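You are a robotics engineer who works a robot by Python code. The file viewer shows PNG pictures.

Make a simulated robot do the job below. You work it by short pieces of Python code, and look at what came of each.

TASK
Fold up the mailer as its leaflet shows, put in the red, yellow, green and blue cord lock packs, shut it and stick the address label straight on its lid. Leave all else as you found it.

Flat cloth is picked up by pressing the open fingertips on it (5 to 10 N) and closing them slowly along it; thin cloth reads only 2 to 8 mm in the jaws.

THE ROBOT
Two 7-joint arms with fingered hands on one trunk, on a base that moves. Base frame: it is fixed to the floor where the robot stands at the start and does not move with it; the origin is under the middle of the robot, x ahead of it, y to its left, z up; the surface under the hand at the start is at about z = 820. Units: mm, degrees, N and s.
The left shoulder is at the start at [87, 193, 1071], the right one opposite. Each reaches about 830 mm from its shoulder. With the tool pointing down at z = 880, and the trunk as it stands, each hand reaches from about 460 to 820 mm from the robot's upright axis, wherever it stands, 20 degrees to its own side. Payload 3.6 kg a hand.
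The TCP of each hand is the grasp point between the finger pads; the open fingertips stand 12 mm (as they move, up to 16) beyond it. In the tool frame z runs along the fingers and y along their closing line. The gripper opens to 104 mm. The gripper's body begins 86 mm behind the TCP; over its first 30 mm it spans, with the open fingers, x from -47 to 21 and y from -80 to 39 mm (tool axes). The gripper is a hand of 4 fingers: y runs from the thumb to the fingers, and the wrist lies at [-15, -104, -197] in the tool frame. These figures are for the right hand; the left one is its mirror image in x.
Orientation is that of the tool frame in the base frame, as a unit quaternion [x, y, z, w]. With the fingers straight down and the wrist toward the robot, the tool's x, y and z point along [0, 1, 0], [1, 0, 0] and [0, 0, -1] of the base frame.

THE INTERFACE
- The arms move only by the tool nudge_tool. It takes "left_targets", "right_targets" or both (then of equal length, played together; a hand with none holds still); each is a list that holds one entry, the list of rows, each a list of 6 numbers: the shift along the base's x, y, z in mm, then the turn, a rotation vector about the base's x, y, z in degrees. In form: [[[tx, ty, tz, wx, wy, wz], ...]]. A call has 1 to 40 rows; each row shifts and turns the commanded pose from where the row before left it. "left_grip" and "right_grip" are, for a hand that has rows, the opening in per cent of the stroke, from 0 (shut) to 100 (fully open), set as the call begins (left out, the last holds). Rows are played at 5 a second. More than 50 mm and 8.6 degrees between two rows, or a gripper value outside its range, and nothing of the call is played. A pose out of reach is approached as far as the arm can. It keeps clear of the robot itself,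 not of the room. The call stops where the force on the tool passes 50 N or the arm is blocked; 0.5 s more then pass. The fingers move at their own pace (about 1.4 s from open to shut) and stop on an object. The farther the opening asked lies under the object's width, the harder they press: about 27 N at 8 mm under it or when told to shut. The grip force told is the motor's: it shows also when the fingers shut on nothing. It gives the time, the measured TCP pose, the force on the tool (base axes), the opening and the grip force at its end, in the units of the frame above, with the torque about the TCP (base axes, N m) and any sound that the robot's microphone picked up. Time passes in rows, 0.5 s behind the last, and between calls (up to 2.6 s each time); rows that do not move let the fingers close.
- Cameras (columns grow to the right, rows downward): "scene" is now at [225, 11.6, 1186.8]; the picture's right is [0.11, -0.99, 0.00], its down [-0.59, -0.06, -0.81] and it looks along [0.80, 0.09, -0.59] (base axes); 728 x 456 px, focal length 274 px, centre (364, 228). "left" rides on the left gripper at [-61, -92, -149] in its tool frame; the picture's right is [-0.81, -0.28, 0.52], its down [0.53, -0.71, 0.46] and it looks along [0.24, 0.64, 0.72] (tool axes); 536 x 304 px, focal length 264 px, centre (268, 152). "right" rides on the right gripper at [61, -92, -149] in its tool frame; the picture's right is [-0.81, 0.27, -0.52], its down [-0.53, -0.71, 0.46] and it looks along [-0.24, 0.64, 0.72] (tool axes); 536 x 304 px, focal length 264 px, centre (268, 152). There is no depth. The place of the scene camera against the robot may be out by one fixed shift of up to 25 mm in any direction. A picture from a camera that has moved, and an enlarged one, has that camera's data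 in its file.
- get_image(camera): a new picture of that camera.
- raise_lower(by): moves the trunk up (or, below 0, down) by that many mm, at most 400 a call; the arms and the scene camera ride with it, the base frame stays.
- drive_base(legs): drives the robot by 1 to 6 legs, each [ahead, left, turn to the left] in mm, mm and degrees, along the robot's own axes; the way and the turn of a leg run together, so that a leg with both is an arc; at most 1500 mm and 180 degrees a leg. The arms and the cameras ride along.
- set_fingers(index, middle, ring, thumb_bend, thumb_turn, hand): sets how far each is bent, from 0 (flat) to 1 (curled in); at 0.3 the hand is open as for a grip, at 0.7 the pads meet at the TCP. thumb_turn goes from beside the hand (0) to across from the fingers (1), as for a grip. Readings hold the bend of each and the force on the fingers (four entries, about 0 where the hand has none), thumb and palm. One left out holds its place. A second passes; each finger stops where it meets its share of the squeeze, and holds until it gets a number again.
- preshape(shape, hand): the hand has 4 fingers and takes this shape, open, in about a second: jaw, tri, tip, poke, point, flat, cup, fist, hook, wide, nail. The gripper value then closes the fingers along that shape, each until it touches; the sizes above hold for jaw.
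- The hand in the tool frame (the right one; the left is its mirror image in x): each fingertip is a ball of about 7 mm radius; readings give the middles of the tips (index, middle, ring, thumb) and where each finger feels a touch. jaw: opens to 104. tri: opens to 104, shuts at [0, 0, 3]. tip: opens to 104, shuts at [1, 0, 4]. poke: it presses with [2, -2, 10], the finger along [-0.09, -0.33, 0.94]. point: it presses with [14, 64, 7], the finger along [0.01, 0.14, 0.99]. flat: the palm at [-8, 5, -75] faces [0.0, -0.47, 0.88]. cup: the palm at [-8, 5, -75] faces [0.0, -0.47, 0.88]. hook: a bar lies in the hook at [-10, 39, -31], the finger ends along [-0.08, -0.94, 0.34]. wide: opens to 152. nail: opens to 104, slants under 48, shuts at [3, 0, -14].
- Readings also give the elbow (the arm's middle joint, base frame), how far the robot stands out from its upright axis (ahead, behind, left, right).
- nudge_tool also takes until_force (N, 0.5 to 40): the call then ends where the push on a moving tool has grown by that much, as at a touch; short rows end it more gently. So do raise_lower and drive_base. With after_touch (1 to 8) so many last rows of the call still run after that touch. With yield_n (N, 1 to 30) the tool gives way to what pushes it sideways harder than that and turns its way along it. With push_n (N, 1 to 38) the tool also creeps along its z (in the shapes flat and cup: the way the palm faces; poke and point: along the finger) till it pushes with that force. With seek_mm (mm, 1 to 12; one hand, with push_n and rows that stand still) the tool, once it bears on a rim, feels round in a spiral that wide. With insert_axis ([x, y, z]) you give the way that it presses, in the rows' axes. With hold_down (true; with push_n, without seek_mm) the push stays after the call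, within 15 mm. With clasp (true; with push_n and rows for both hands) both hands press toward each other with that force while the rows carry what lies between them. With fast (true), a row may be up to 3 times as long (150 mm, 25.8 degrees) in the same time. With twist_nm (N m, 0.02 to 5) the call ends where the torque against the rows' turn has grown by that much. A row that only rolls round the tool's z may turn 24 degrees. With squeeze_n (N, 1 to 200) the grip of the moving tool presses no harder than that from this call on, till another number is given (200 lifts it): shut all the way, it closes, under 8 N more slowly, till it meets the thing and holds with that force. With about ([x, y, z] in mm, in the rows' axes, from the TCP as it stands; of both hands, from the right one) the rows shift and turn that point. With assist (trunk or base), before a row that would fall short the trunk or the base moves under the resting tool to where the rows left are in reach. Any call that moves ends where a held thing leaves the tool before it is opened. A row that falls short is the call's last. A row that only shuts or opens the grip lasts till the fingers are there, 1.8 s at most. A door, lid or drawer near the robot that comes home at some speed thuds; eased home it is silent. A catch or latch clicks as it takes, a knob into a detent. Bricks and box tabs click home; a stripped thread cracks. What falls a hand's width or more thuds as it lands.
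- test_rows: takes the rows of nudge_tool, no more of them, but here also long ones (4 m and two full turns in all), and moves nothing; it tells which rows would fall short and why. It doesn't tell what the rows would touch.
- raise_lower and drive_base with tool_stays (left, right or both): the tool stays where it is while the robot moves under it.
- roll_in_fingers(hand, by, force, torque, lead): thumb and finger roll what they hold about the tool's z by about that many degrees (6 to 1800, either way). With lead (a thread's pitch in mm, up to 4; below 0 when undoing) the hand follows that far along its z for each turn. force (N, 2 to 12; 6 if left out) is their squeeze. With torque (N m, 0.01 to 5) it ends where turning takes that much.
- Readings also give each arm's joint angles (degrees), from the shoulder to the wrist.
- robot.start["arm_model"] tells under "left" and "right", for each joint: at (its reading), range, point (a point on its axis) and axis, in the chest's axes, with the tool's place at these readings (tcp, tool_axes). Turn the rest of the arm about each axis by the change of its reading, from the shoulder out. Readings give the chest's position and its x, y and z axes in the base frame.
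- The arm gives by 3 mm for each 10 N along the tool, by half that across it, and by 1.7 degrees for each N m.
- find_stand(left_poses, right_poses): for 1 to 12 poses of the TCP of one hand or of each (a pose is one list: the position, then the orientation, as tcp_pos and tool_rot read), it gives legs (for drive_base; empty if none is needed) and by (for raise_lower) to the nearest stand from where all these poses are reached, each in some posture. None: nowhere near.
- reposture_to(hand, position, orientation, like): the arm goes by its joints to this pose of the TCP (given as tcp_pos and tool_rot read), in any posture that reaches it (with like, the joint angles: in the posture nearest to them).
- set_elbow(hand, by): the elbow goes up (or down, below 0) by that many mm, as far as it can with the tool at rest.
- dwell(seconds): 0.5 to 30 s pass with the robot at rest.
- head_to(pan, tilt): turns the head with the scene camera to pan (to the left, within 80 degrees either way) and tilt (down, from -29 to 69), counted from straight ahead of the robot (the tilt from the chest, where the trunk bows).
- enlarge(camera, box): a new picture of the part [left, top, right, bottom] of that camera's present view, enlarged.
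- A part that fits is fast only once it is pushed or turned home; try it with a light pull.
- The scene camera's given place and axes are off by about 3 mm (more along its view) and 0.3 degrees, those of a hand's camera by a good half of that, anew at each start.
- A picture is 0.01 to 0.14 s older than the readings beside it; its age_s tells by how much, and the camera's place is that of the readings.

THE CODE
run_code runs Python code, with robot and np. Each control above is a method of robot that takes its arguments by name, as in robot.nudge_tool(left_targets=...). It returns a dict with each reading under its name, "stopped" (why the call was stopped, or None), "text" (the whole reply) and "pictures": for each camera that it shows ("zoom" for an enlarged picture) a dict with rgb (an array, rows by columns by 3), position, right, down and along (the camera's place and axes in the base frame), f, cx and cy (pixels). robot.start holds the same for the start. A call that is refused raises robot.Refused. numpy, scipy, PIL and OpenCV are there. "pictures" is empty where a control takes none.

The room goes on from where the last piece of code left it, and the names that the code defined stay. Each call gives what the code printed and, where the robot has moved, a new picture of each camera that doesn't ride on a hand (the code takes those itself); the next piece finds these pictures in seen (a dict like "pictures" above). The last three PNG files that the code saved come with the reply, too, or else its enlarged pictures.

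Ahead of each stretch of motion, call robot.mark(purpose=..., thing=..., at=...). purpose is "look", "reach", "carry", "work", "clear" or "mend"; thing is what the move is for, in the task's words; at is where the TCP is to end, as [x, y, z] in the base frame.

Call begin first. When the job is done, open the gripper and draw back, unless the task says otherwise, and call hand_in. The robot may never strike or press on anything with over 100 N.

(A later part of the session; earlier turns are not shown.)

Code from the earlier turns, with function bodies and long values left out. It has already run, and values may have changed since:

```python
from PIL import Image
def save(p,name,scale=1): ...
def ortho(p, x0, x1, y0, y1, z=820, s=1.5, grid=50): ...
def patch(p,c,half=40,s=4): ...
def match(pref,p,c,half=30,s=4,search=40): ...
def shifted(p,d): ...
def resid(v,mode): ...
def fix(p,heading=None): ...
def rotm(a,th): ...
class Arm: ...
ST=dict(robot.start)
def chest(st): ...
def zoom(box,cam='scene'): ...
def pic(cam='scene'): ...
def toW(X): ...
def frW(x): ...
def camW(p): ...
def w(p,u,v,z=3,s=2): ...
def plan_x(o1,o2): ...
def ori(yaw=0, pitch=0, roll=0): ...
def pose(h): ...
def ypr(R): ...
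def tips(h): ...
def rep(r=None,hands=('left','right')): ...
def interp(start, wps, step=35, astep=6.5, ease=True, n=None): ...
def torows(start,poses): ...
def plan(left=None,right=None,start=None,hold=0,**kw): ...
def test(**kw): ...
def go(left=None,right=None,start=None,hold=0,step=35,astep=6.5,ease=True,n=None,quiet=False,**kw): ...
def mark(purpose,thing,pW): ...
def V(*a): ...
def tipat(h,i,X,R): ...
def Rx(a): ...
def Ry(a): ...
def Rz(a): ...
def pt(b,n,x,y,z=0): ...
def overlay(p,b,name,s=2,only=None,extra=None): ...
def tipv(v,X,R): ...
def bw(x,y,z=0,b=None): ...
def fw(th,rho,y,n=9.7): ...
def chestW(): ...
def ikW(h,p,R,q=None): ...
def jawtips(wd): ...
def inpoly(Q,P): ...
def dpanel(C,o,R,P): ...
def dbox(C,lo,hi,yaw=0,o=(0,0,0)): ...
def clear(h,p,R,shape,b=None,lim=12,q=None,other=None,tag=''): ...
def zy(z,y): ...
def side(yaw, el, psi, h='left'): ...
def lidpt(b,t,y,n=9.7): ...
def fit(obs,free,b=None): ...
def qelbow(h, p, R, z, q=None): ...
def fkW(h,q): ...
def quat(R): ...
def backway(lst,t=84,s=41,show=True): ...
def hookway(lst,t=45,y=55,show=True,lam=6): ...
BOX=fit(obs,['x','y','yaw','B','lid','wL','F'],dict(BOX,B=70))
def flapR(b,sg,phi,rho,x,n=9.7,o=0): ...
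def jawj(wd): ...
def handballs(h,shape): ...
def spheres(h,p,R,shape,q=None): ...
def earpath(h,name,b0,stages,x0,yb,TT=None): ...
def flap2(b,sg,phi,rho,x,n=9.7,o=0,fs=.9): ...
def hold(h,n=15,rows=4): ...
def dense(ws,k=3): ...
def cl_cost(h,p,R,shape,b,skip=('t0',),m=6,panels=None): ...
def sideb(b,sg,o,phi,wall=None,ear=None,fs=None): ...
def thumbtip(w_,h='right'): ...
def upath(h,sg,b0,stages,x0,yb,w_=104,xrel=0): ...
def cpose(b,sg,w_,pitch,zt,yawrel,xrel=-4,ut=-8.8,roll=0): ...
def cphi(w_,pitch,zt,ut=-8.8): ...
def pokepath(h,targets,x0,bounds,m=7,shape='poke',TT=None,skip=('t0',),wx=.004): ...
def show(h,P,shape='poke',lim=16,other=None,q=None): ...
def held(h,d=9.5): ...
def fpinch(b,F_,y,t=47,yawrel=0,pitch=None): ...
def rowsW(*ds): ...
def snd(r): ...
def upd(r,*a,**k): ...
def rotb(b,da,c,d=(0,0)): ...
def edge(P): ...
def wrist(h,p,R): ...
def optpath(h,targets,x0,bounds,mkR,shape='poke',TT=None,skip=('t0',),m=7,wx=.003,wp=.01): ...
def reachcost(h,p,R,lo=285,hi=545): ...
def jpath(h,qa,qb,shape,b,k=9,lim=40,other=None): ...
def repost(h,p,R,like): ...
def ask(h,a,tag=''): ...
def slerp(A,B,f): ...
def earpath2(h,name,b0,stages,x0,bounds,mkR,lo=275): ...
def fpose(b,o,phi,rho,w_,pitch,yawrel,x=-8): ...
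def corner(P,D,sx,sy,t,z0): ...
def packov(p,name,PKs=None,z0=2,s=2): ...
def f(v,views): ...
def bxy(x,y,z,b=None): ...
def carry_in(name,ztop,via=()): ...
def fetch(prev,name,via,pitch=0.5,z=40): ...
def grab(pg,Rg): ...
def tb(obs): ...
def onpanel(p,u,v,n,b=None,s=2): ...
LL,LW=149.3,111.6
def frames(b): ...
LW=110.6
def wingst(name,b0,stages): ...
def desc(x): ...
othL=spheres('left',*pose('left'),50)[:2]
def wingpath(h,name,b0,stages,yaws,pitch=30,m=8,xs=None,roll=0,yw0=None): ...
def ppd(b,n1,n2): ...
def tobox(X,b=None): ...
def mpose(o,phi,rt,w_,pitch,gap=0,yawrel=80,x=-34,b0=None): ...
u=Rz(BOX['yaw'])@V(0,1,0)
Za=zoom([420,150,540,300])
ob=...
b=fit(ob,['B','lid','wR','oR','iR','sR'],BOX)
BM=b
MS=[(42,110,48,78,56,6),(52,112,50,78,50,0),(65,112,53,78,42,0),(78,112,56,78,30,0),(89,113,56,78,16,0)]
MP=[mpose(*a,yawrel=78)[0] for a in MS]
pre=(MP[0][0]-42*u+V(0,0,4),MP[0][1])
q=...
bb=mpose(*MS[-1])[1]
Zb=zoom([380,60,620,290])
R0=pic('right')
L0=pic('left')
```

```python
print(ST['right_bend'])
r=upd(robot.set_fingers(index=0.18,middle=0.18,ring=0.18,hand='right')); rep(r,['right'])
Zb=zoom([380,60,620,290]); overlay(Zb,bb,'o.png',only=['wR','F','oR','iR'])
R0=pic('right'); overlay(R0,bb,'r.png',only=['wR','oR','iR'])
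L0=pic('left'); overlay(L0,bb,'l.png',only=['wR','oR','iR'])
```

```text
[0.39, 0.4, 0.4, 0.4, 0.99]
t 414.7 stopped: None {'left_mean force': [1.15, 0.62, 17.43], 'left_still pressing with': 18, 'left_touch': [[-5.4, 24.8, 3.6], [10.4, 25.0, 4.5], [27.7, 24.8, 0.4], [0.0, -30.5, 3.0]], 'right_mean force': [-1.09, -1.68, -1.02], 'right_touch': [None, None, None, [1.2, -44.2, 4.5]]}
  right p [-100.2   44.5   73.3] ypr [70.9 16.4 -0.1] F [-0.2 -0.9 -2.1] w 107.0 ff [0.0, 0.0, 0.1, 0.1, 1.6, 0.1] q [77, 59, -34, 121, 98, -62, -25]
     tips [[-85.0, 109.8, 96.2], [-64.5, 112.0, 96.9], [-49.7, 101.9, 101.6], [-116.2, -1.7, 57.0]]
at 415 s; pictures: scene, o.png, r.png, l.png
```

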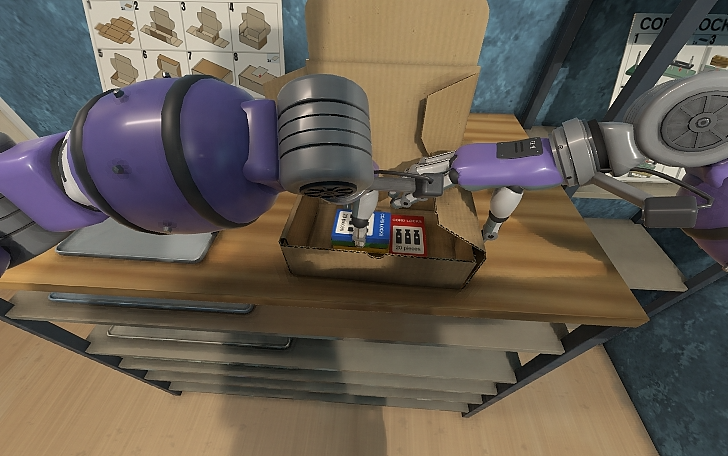

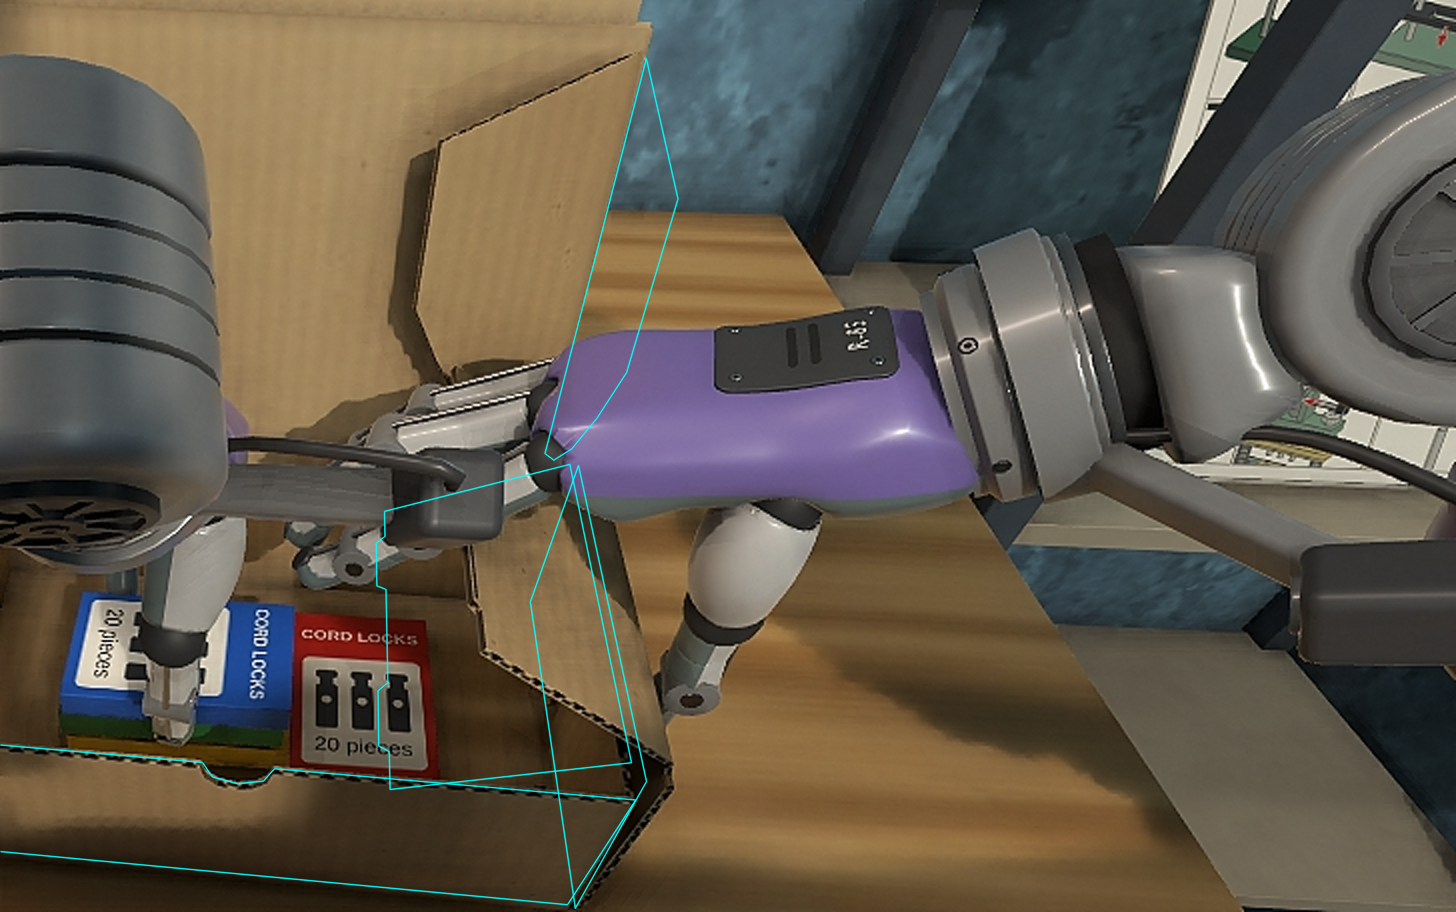

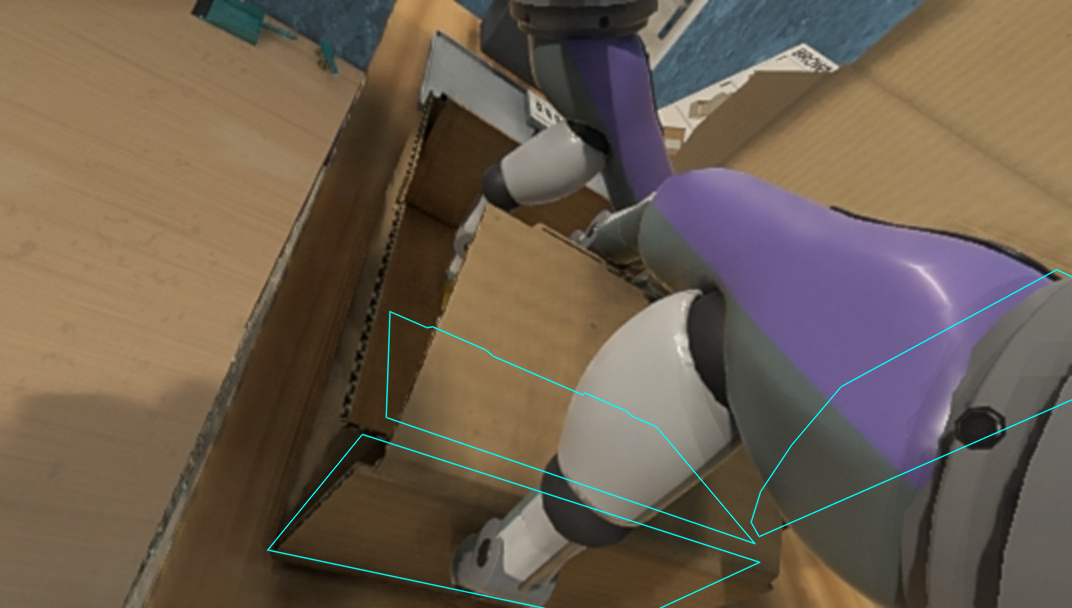

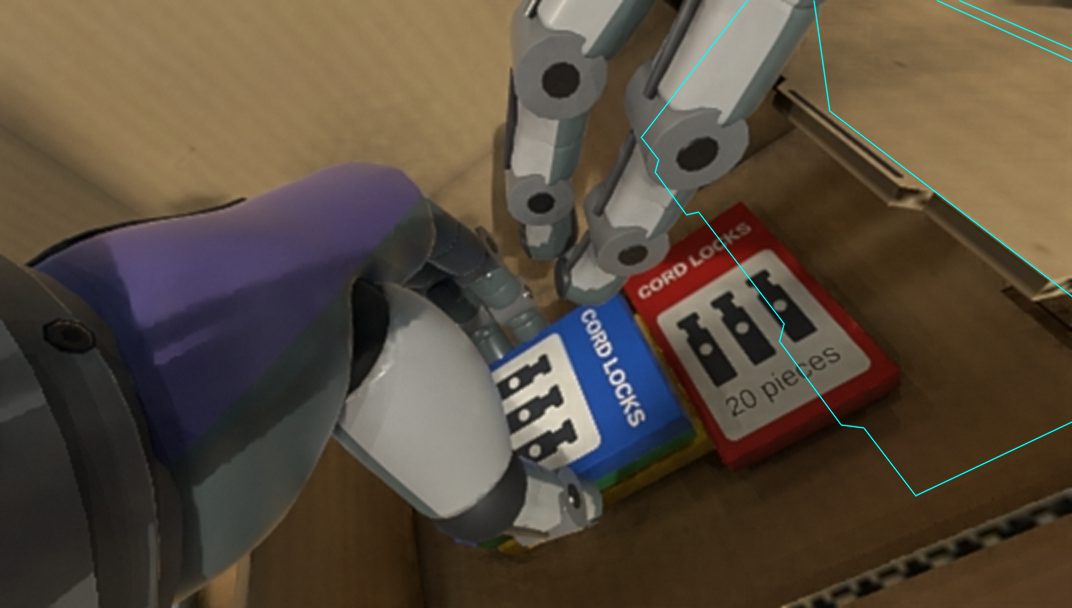

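```python
ob=[(Zb,651,25,'lid',LL+1,-LW-1.3),(Zb,440,142,'wR',119,-65.5),(Zb,416,313,'wR',66,-65.5),(Zb,636,801,'F',-75.2,-118.6),(Zb,575,907,'oR',-77.4,0),
(Zb,672,789,'oR',-77.4,-75.8),(Zb,668,764,'iR',-73.3,0,-1.3),(Zb,483,650,'iR',-70.7,-73.8,-1.3),(Zb,456,368,'iR',70.7,-73.8,-1.3),
(R0,486,204,'iR',-70.7,-73.8,-1.3),(R0,386,447,'iR',-73.3,0,-1.3),(R0,355,464,'oR',-77.4,-75.8),(R0,268,550,'oR',-77.4,0),(L0,908,192,'iR',-24,-73.8,-1.3),(L0,780,82,'iR',24,-73.8,-1.3)]
b=fit(ob,['x','y','yaw','B','lid','wR','oR','iR'],dict(BOX,oR=84,sR=35,iR=25,wR=162)); BM=b
print('corner',np.round(tobox(pt(b,'iR',70.7,-73.8),b),1),'hinge',np.round(tobox(pt(b,'iR',0,0),b),1),'thumb',np.round(tobox(tips('right')[3],b),1))
oo,Rw=frames(b)['wR']; print('corner in wing frame',np.round(Rw.T@(pt(b,'iR',70.7,-73.8)-oo),1))
overlay(Zb,b,'o.png',only=['wR','F','oR','iR','lid']); print(ST['right_fingertips'])
```

```text
{'x': -68.3, 'y': 128.0, 'yaw': -6.6, 'B': 87.7, 'lid': -8.6, 'wR': 159.2, 'oR': 82.6, 'iR': 31.0} res mm [0.9, 0.5, 1.6, 0.3, 0.7, 1.2, 1.2, 0.7, 1.8, 1.8, 1.1, 0.3, 0.5, 28.6, 37.7]
corner [ 70.7 -65.3 120. ] hinge [  -0.  -128.3   81.6] thumb [ -32.7 -134.4   57. ]
corner in wing frame [ 41.1 -48.3   0.5]
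[[7.0, 70.4, -3.2], [-11.7, 79.1, -1.3], [-29.0, 75.9, -7.2], [0.1, -51.5, 1.9]]
at 415 s; pictures: o.png
```

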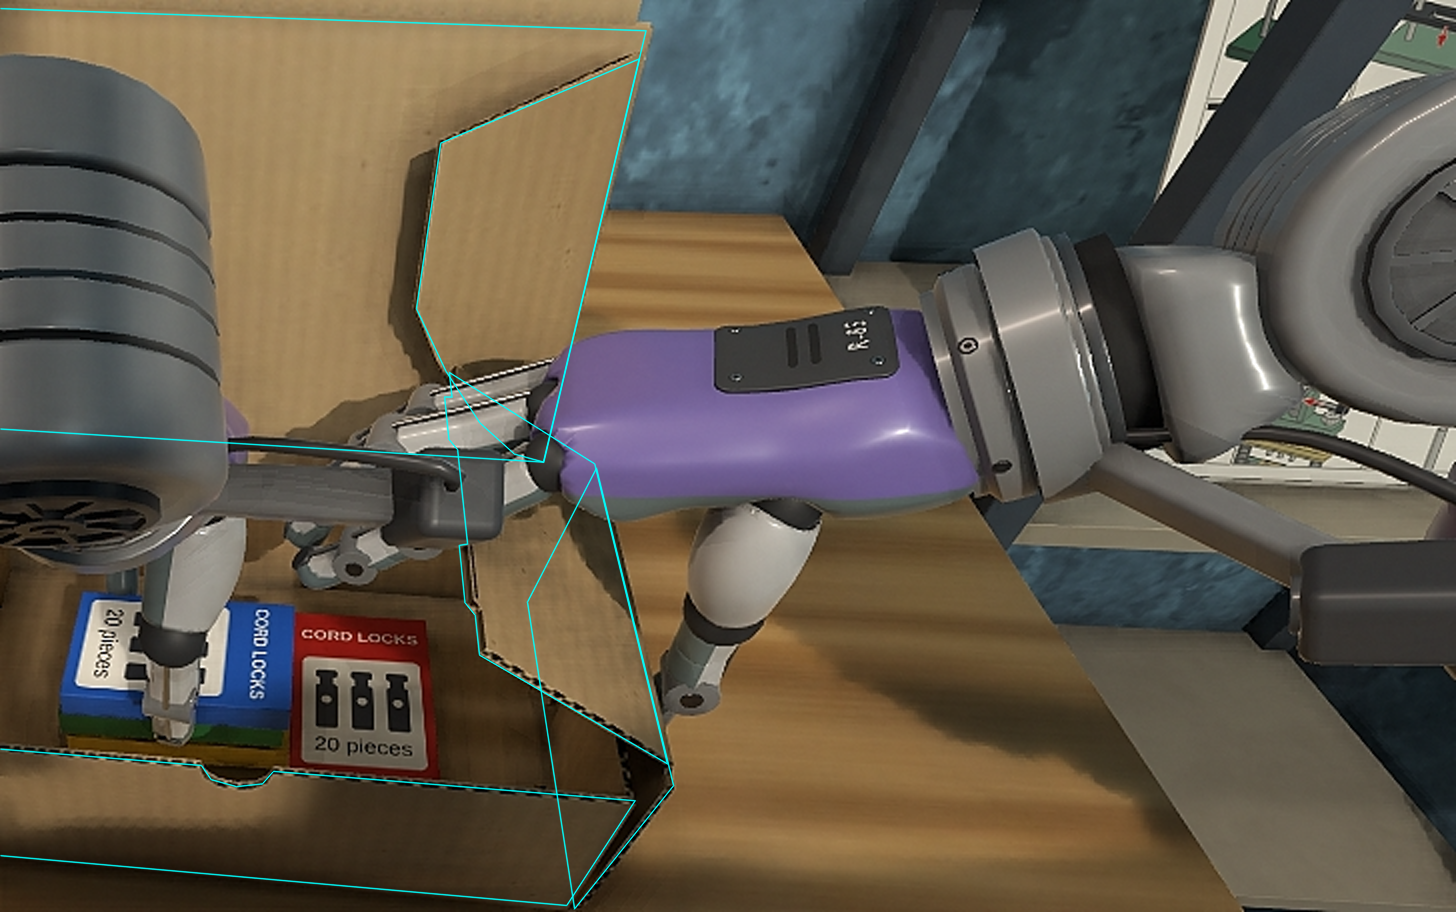

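```python
BOX.update(x=-68.0,y=127.6,yaw=-6.7)
p,R=pose('right'); Tt=V(0,-51.5,1.9); X=p+R@Tt
A_=[tipv(Tt,X,ori(71.3,a,0)) for a in (28,40,52)]
MS=[(87,66,56,52,52,0),(88,90,56,52,35,0),(89,112,56,52,18,0),(89,125,55,52,5,0)]
MP=[mpose(*a,yawrel=78)[0] for a in MS]
rr=robot.test_rows(**plan(right=A_+MP,step=30,astep=7,ease=False)); print(rr['text'][:200])
mark('mend','side wall of the mailer',MP[-1][0])
r=go(right=A_,step=12,astep=5,until_force=7)
if not r['stopped']:
    r=go(right=[MP[0]],n=2,ease=False,right_grip=50,squeeze_n=200,hold=1)
    r=go(right=MP[1:3],step=7,astep=4,ease=False,until_force=10,hold=2)
bb=mpose(*MS[2])[1]
Zb=zoom([380,60,620,290]); overlay(Zb,bb,'o.png',only=['wR','F','oR','iR'])
R0=pic('right'); overlay(R0,bb,'r.png',only=['wR','oR','iR'])
L0=pic('left'); overlay(L0,bb,'l.png',only=['wR','oR','iR'])
```

```text
every row is in reach
right fingertips at the last pose, as now bent (base frame): [[348.0, -474.0, 891.0], [368.0, -475.0, 890.0], [382.0, -486.0, 896.0], [298.0, -584.0, 876.0]]
t 416.8 stopped: None {'left_still pressing with': 18, 'left_touch': [[-5.8, 25.3, 4.1], [10.0, 24.5, 3.6], [27.8, 25.0, 0.3], [-0.2, -29.7, 2.1]], 'right_touch': [None, None, None, [0.8, -45.1, 7.1]], "right joints allow a turn about the tool's z of": [40.0, -150.0]}
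  right p [-107.4   25.5   98.4] ypr [71.1 51.4  0.1] F [-0.8 -1.5  0.1] w 107.9 ff [0.1, 0.0, 0.0, 0.0, 1.7, 0.0] q [41, 56, -6, 117, 133, -49, -66]
     tips [[-100.7, 67.2, 157.2], [-80.7, 67.4, 161.0], [-66.4, 57.0, 162.3], [-116.6, -2.1, 57.4]]
t 417.8 stopped: None {'left_still pressing with': 18, 'left_touch': [[-6.0, 24.7, 4.3], [10.1, 24.7, 3.8], [27.8, 24.7, 0.0], [0.1, -29.4, 2.7]], 'right_touch': [[5.9, 39.9, 6.4], None, None, [0.7, -50.2, 5.2]], "right joints allow a turn about the tool's z of": [50.0, -150.0]}
  right p [-111.5   20.    85.7] ypr [71.6 52.2  0.2] F [-0.1 -3.7  0.1] w 85.1 ff [0.8, 0.0, 0.0, 0.0, 4.9, 0.1] q [38, 54, -4, 115, 134, -51, -70]
     tips [[-107.7, 50.8, 119.3], [-91.2, 45.9, 119.1], [-77.6, 34.2, 117.2], [-120.8, -10.2, 39.2]]
t 419.3 stopped: stopped in row 6 (right hand): the held thing left the tool; the commanded pose is now the measured one {'left_still pressing with': 18, 'left_touch': [[-5.9, 24.7, 4.3], [10.2, 24.4, 4.3], [27.5, 24.8, -0.3], [-0.2, -30.1, 2.7]], 'right_touch': [None, None, None, [1.9, -32.6, 7.7]], "right joints allow a turn about the tool's z of": [30.0, -160.0], 'stopped in row 6 (right hand)': 'the held thing left the tool; the commanded pose is now the measured one'}
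  right p [-108.8   24.7   78.4] ypr [71.5 37.8  0. ] F [-0.9 -1.2 -1. ] w 68.1 ff [0.0, 0.0, 0.1, 0.0, 1.2, 0.0] q [50, 64, -15, 119, 123, -48, -56]
     tips [[-105.4, 54.4, 96.5], [-87.6, 52.8, 99.0], [-74.0, 42.7, 101.4], [-117.4, -2.3, 51.2]]
at 420 s; pictures: scene, o.png, r.png, l.png
```

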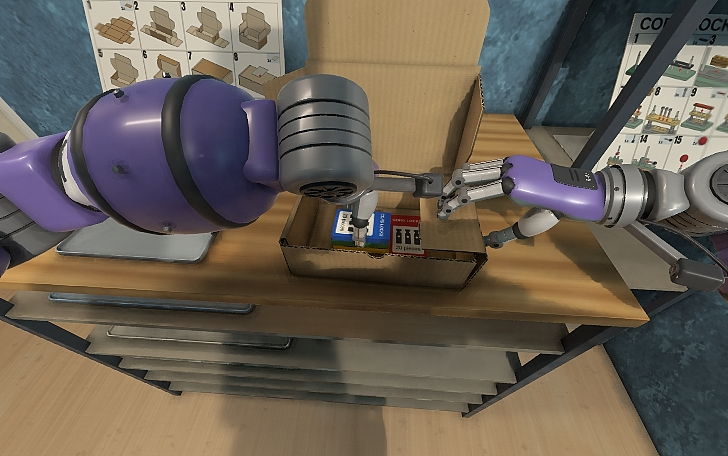

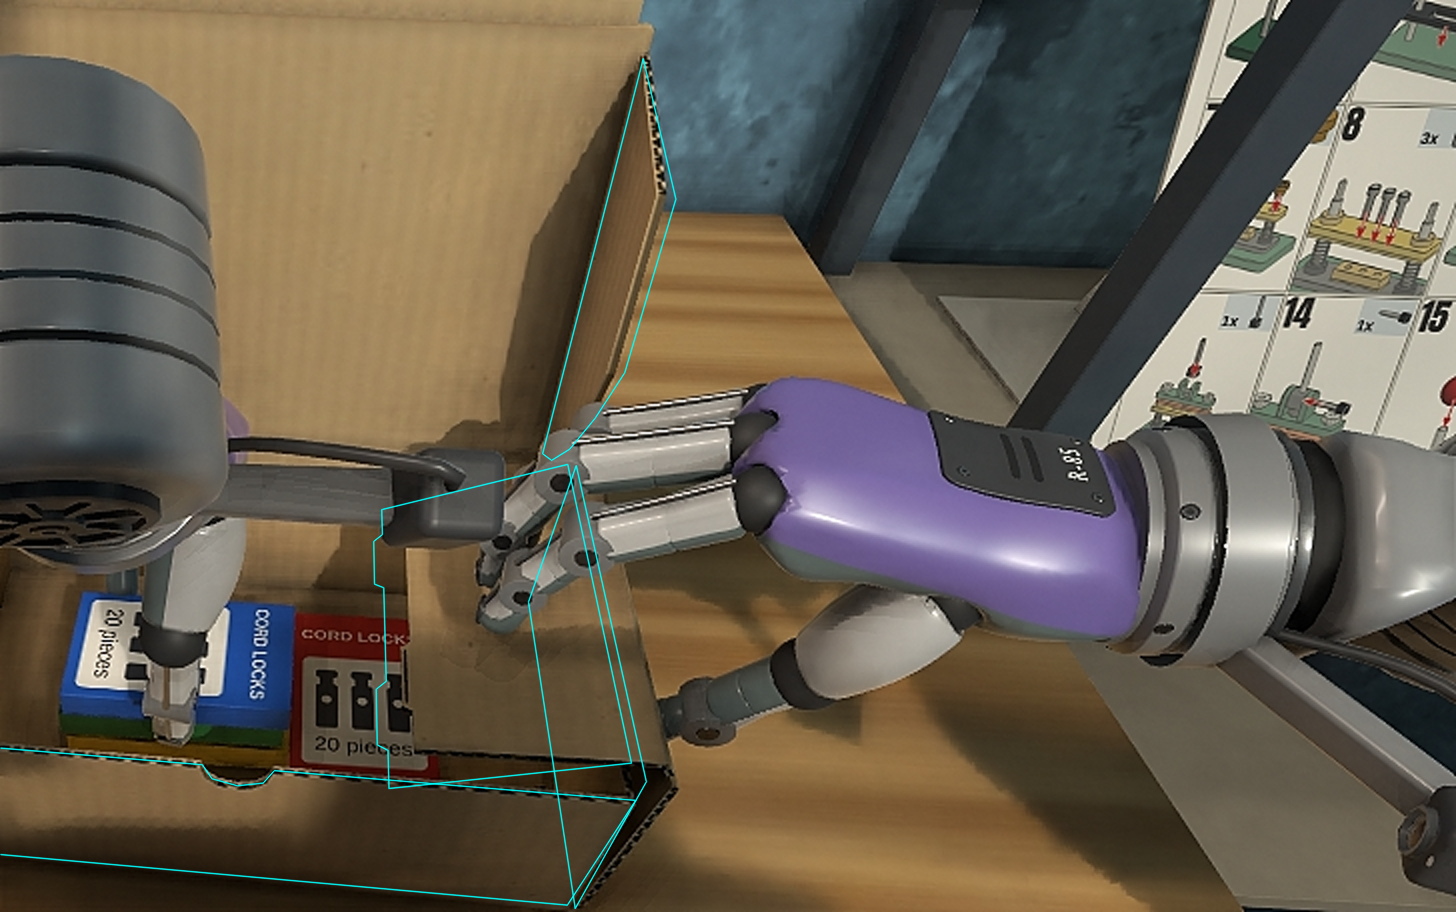

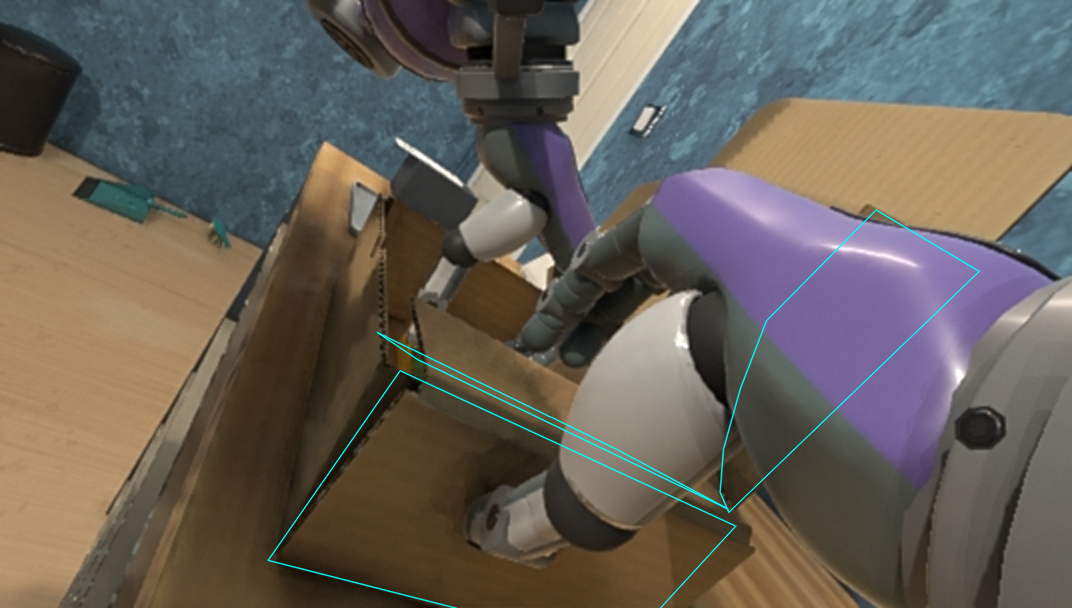

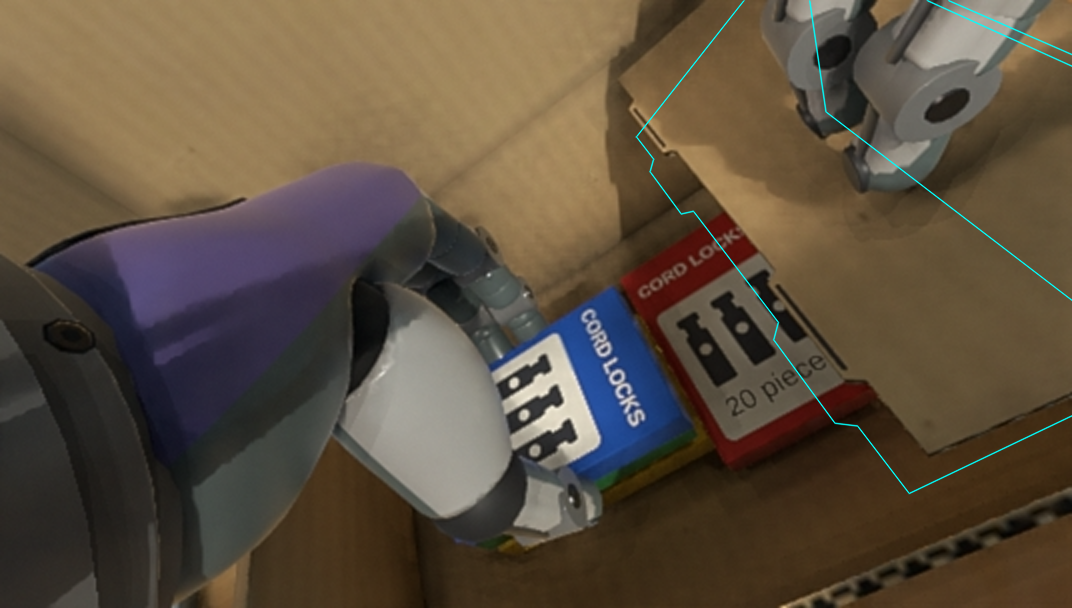

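```python
MS=[(88,90,56,52,34,0),(90,112,56,52,18,0),(90,125,55,52,5,0)]
MP=[mpose(*a,yawrel=78)[0] for a in MS]
r=go(right=MP,step=7,astep=3.5,ease=False,until_force=12,hold=2,right_grip=50)
bb=mpose(*MS[2])[1]
Zb=zoom([380,120,580,300]); overlay(Zb,bb,'o.png',only=['wR','F','oR','iR'])
R0=pic('right'); overlay(R0,bb,'r.png',only=['wR','oR','iR'])
L0=pic('left'); overlay(L0,bb,'l.png',only=['wR','oR','iR'])
```

```text
t 422.6 stopped: None {'left_mean force': [0.59, 0.34, 17.06], 'left_still pressing with': 18, 'left_touch': [[-6.2, 25.2, 3.8], [9.8, 24.9, 4.1], [29.0, 25.2, 0.1], [0.3, -30.4, 2.4]], 'right_mean force': [-0.05, -0.63, 0.48], 'right_touch': [None, [-15.4, 32.8, 11.8], None, [2.0, -27.3, 2.7]], "right joints allow a turn about the tool's z of": [100.0, -170.0]}
  right p [-106.4   32.5   60.8] ypr [71.3  5.4  0.1] F [ 0.1 -0.3 -0.6] w 52.0 ff [0.0, 0.5, 0.1, 0.0, 0.5, 0.1] q [83, 56, -39, 120, 92, -73, -20]
     tips [[-101.3, 66.0, 59.8], [-85.7, 60.3, 59.9], [-69.7, 55.0, 63.7], [-117.2, 0.7, 55.2]]
at 423 s; pictures: scene, o.png, r.png, l.png
```

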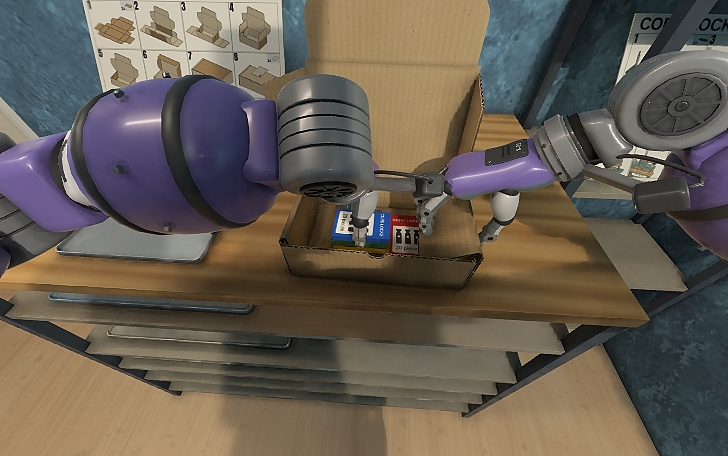

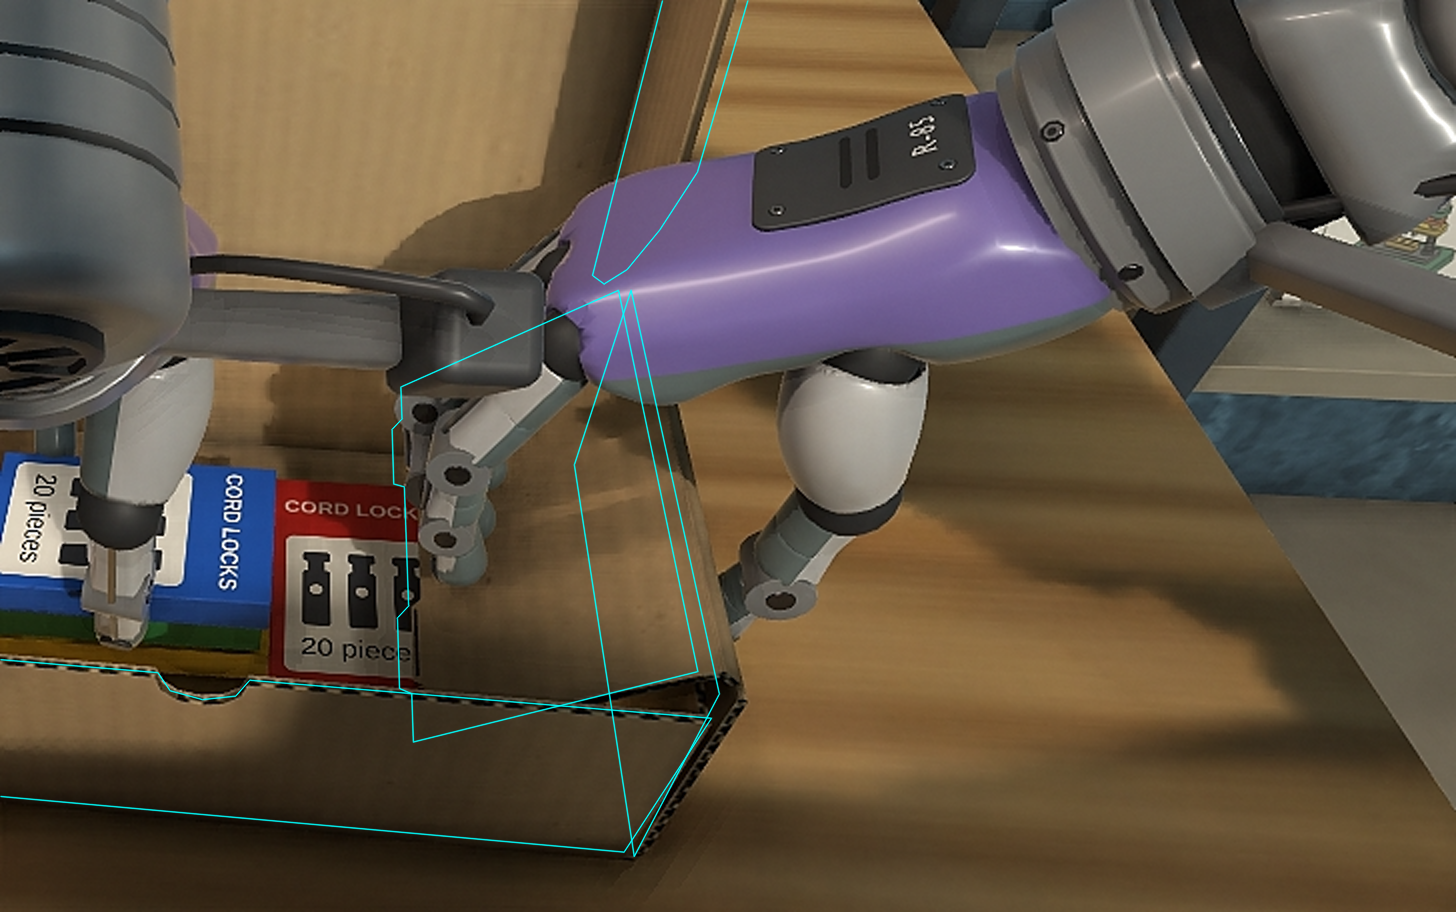

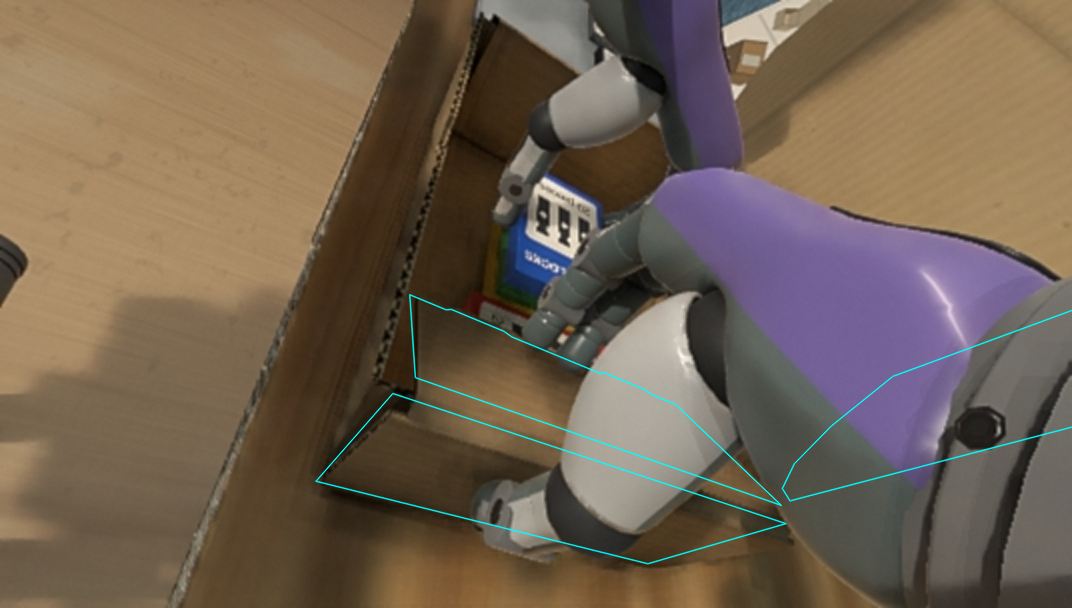

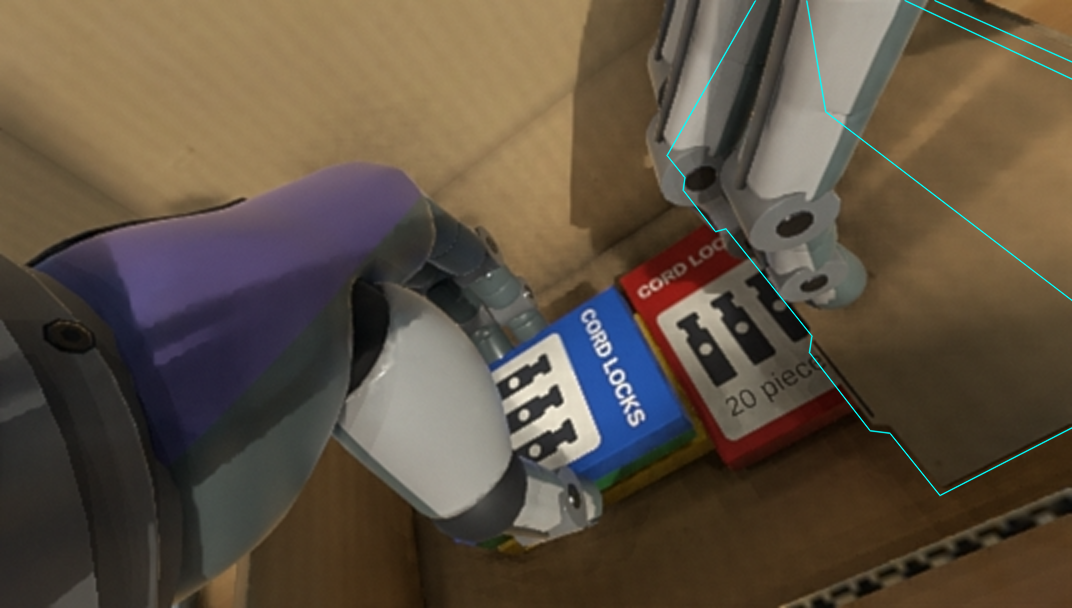

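```python
for w_,rt,pi_ in ((42,47,6),(32,40,6),(22,33,7)):
    a,bb=mpose(89.5,150,rt,w_,pi_,-2.5,yawrel=80)
    r=go(right=[a],n=2,ease=False,hold=1,right_grip=w_/1.04)
    if r['stopped'] or max(ST['right_finger forces'])>9: break
Zb=zoom([380,120,580,300]); overlay(Zb,bb,'o.png',only=['wR','F','oR'])
R0=pic('right'); overlay(R0,bb,'r.png',only=['wR','oR'])
L0=pic('left'); save(L0,'l.png',2)
```

```text
t 423.7 stopped: None {'left_still pressing with': 18, 'left_touch': [[-6.2, 25.2, 4.3], [10.4, 24.9, 5.1], [27.7, 25.4, -0.5], [0.7, -30.4, 2.9]], 'right_touch': [[4.6, 14.2, 6.1], None, None, [0.7, -17.1, 3.0]], "right joints allow a turn about the tool's z of": [100.0, -170.0]}
  right p [-111.2   28.7   54.3] ypr [72.8  5.7 -0.4] F [-1.4 -6.2  5.5] w 32.4 ff [0.4, 0.2, 0.0, 0.0, 5.8, 0.1] q [82, 57, -39, 121, 93, -72, -22]
     tips [[-110.5, 49.5, 53.6], [-94.8, 47.3, 53.2], [-77.5, 44.3, 56.9], [-117.6, 8.3, 50.8]]
t 425.0 stopped: None {'left_still pressing with': 18, 'left_touch': [[-6.2, 25.1, 4.4], [10.3, 25.7, 3.7], [28.7, 24.7, -0.1], [1.6, -29.9, 2.6]], 'right_touch': [None, None, [-27.8, 16.4, 1.7], [0.2, -15.9, 3.3]], "right joints allow a turn about the tool's z of": [110.0, -170.0]}
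  right p [-109.1   29.4   49. ] ypr [73.4  5.8 -0.1] F [-1.8 -6.2  6.4] w 30.8 ff [0.2, 0.3, 0.5, 0.0, 7.1, 0.0] q [81, 57, -39, 120, 93, -72, -24]
     tips [[-110.6, 48.8, 48.1], [-92.3, 46.9, 47.6], [-76.9, 42.9, 51.6], [-115.4, 9.0, 45.5]]
t 426.2 stopped: None {'left_still pressing with': 18, 'left_touch': [[-6.3, 25.2, 4.1], [10.3, 24.8, 4.2], [27.8, 25.2, 0.4], [0.8, -29.9, 3.5]], 'right_touch': [[5.5, 5.5, 1.3], None, [-28.9, 9.9, -0.8], [0.0, -7.6, 1.6]], "right joints allow a turn about the tool's z of": [110.0, -170.0]}
  right p [-110.4   20.9   39.3] ypr [73.3  6.7 -0.1] F [ -1.8 -11.7  10.2] w 21.1 ff [2.1, 0.4, 0.3, 0.0, 15.1, 0.0] q [78, 59, -38, 120, 94, -70, -27]
     tips [[-112.6, 31.9, 39.0], [-95.9, 30.9, 39.4], [-80.0, 28.9, 42.5], [-113.5, 9.0, 37.7]]
at 426 s; pictures: scene, o.png, r.png, l.png
```

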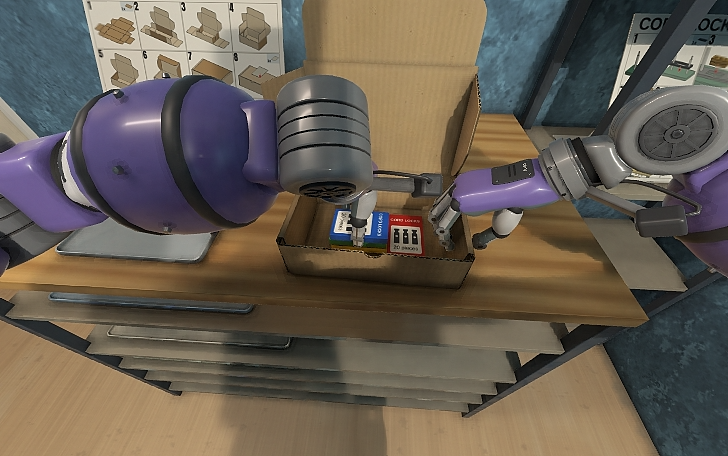

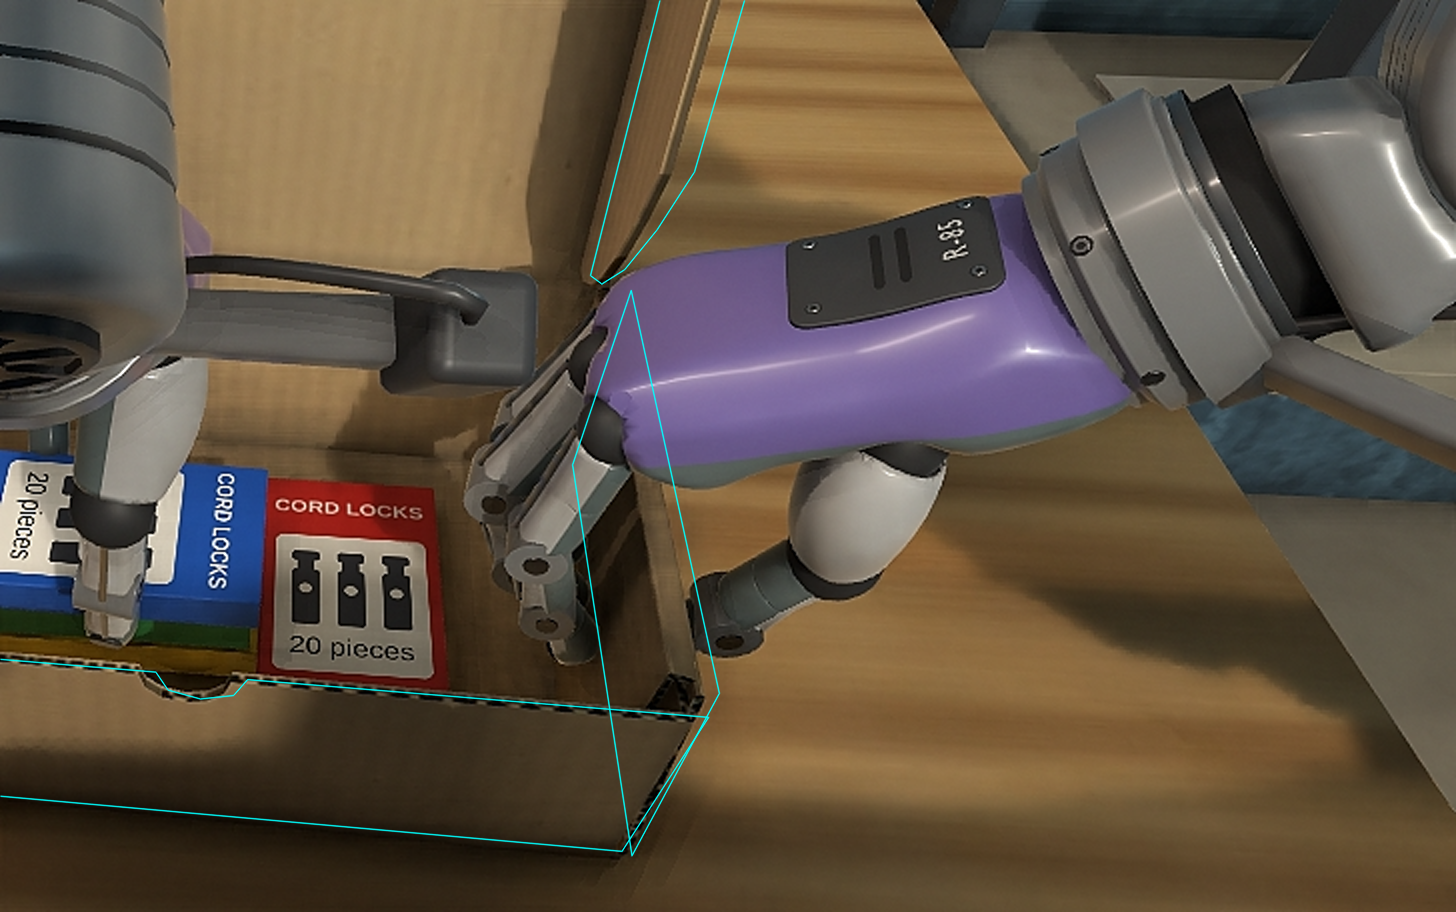

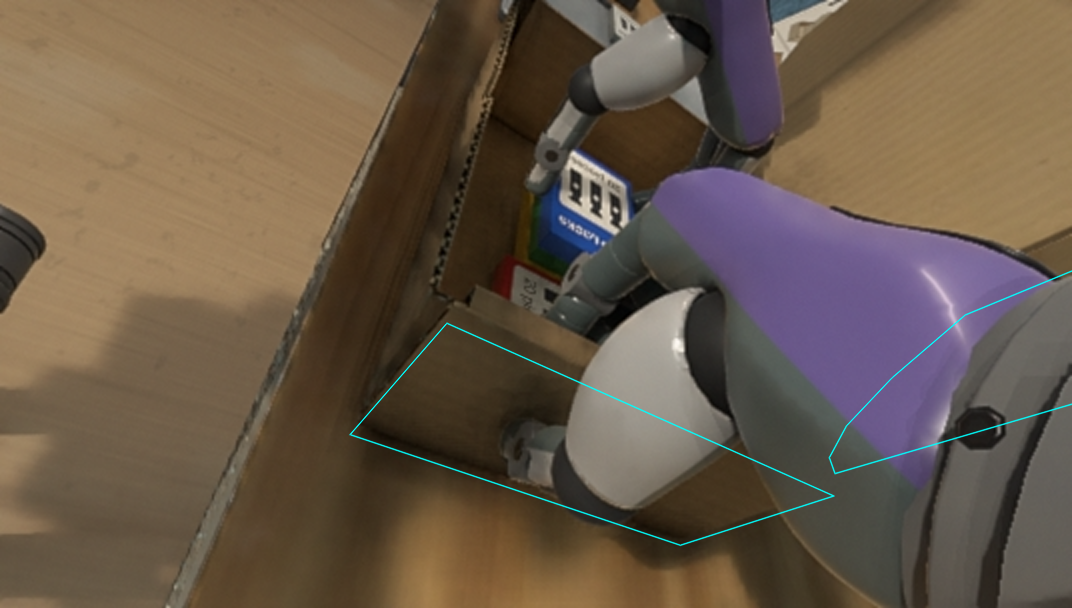

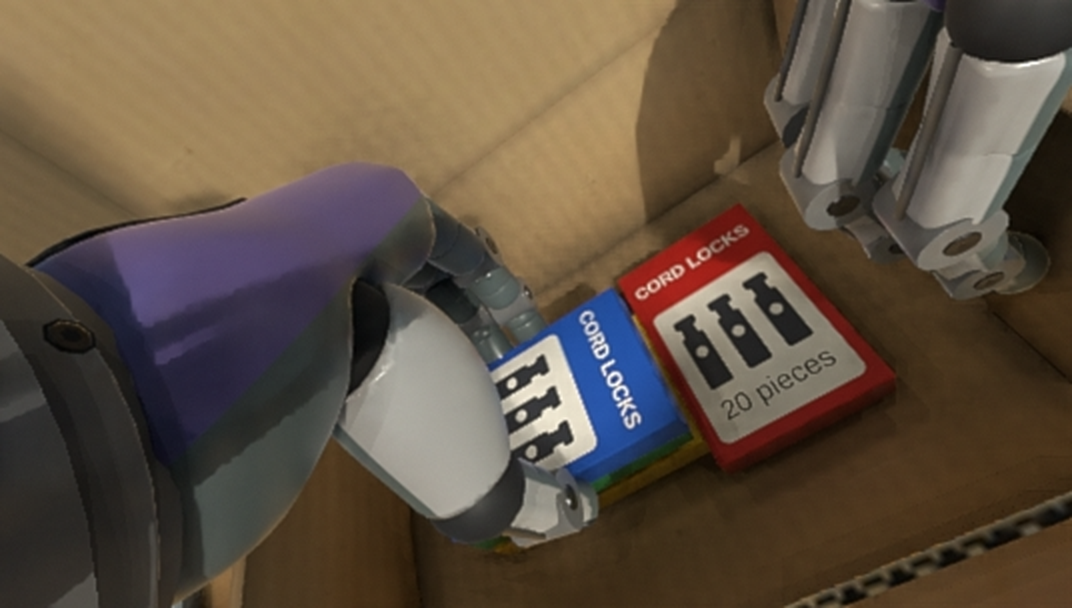

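```python
print(ST['right_fingertips'],ST['right_bend'])
r=upd(robot.nudge_tool(right_targets=[rowsW((-0.4,-3.5,1.5),(-0.3,-2.5,1.5),(0,0,0),(0,0,0))],right_grip=0)); rep(r,['right'])
print([l for l in r['text'].split('\n') if l.split(':')[0] not in r and not l.startswith(('left','right'))])
Lz=zoom([400,60,536,220],'left'); im=np.asarray(Lz['rgb']).astype(float); Image.fromarray(np.clip(im*1.6,0,255).astype(np.uint8)).resize((1340,760),Image.LANCZOS).save('l.png')
Zt=zoom([420,195,485,265]); save(Zt,'a.png',2)
```

```text
[[5.2, 9.8, 1.4], [-11.0, 13.7, 1.5], [-26.8, 16.7, -1.2], [-0.5, -12.4, 0.1]] [0.7, 0.66, 0.64, 0.62, 1.0]
t 427.3 stopped: None {'left_mean force': [1.59, 3.65, 17.76], 'left_still pressing with': 18, 'left_touch': [[-6.1, 24.9, 3.5], [10.3, 25.5, 2.8], [28.6, 25.2, -0.3], [1.9, -30.0, 2.9]], 'right_mean force': [-1.49, -3.98, -0.14], 'right_touch': [[4.1, 4.5, 1.2], [-11.6, 6.7, 0.9], [-28.6, 10.0, -0.8], [0.3, -3.8, 1.6]], "right joints allow a turn about the tool's z of": [120.0, -170.0]}
  right p [-111.8   19.2   37.9] ypr [73.6  7.   0.6] F [-1.2 -3.6  0.1] w 14.6 ff [9.7, 5.2, 2.7, 0.0, 20.9, 0.0] q [77, 60, -38, 119, 96, -69, -28]
     tips [[-114.8, 28.7, 37.5], [-97.7, 28.6, 37.8], [-81.9, 25.6, 40.1], [-112.6, 9.5, 36.3]]
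[]
at 427 s; pictures: scene, l.png, a.png
```

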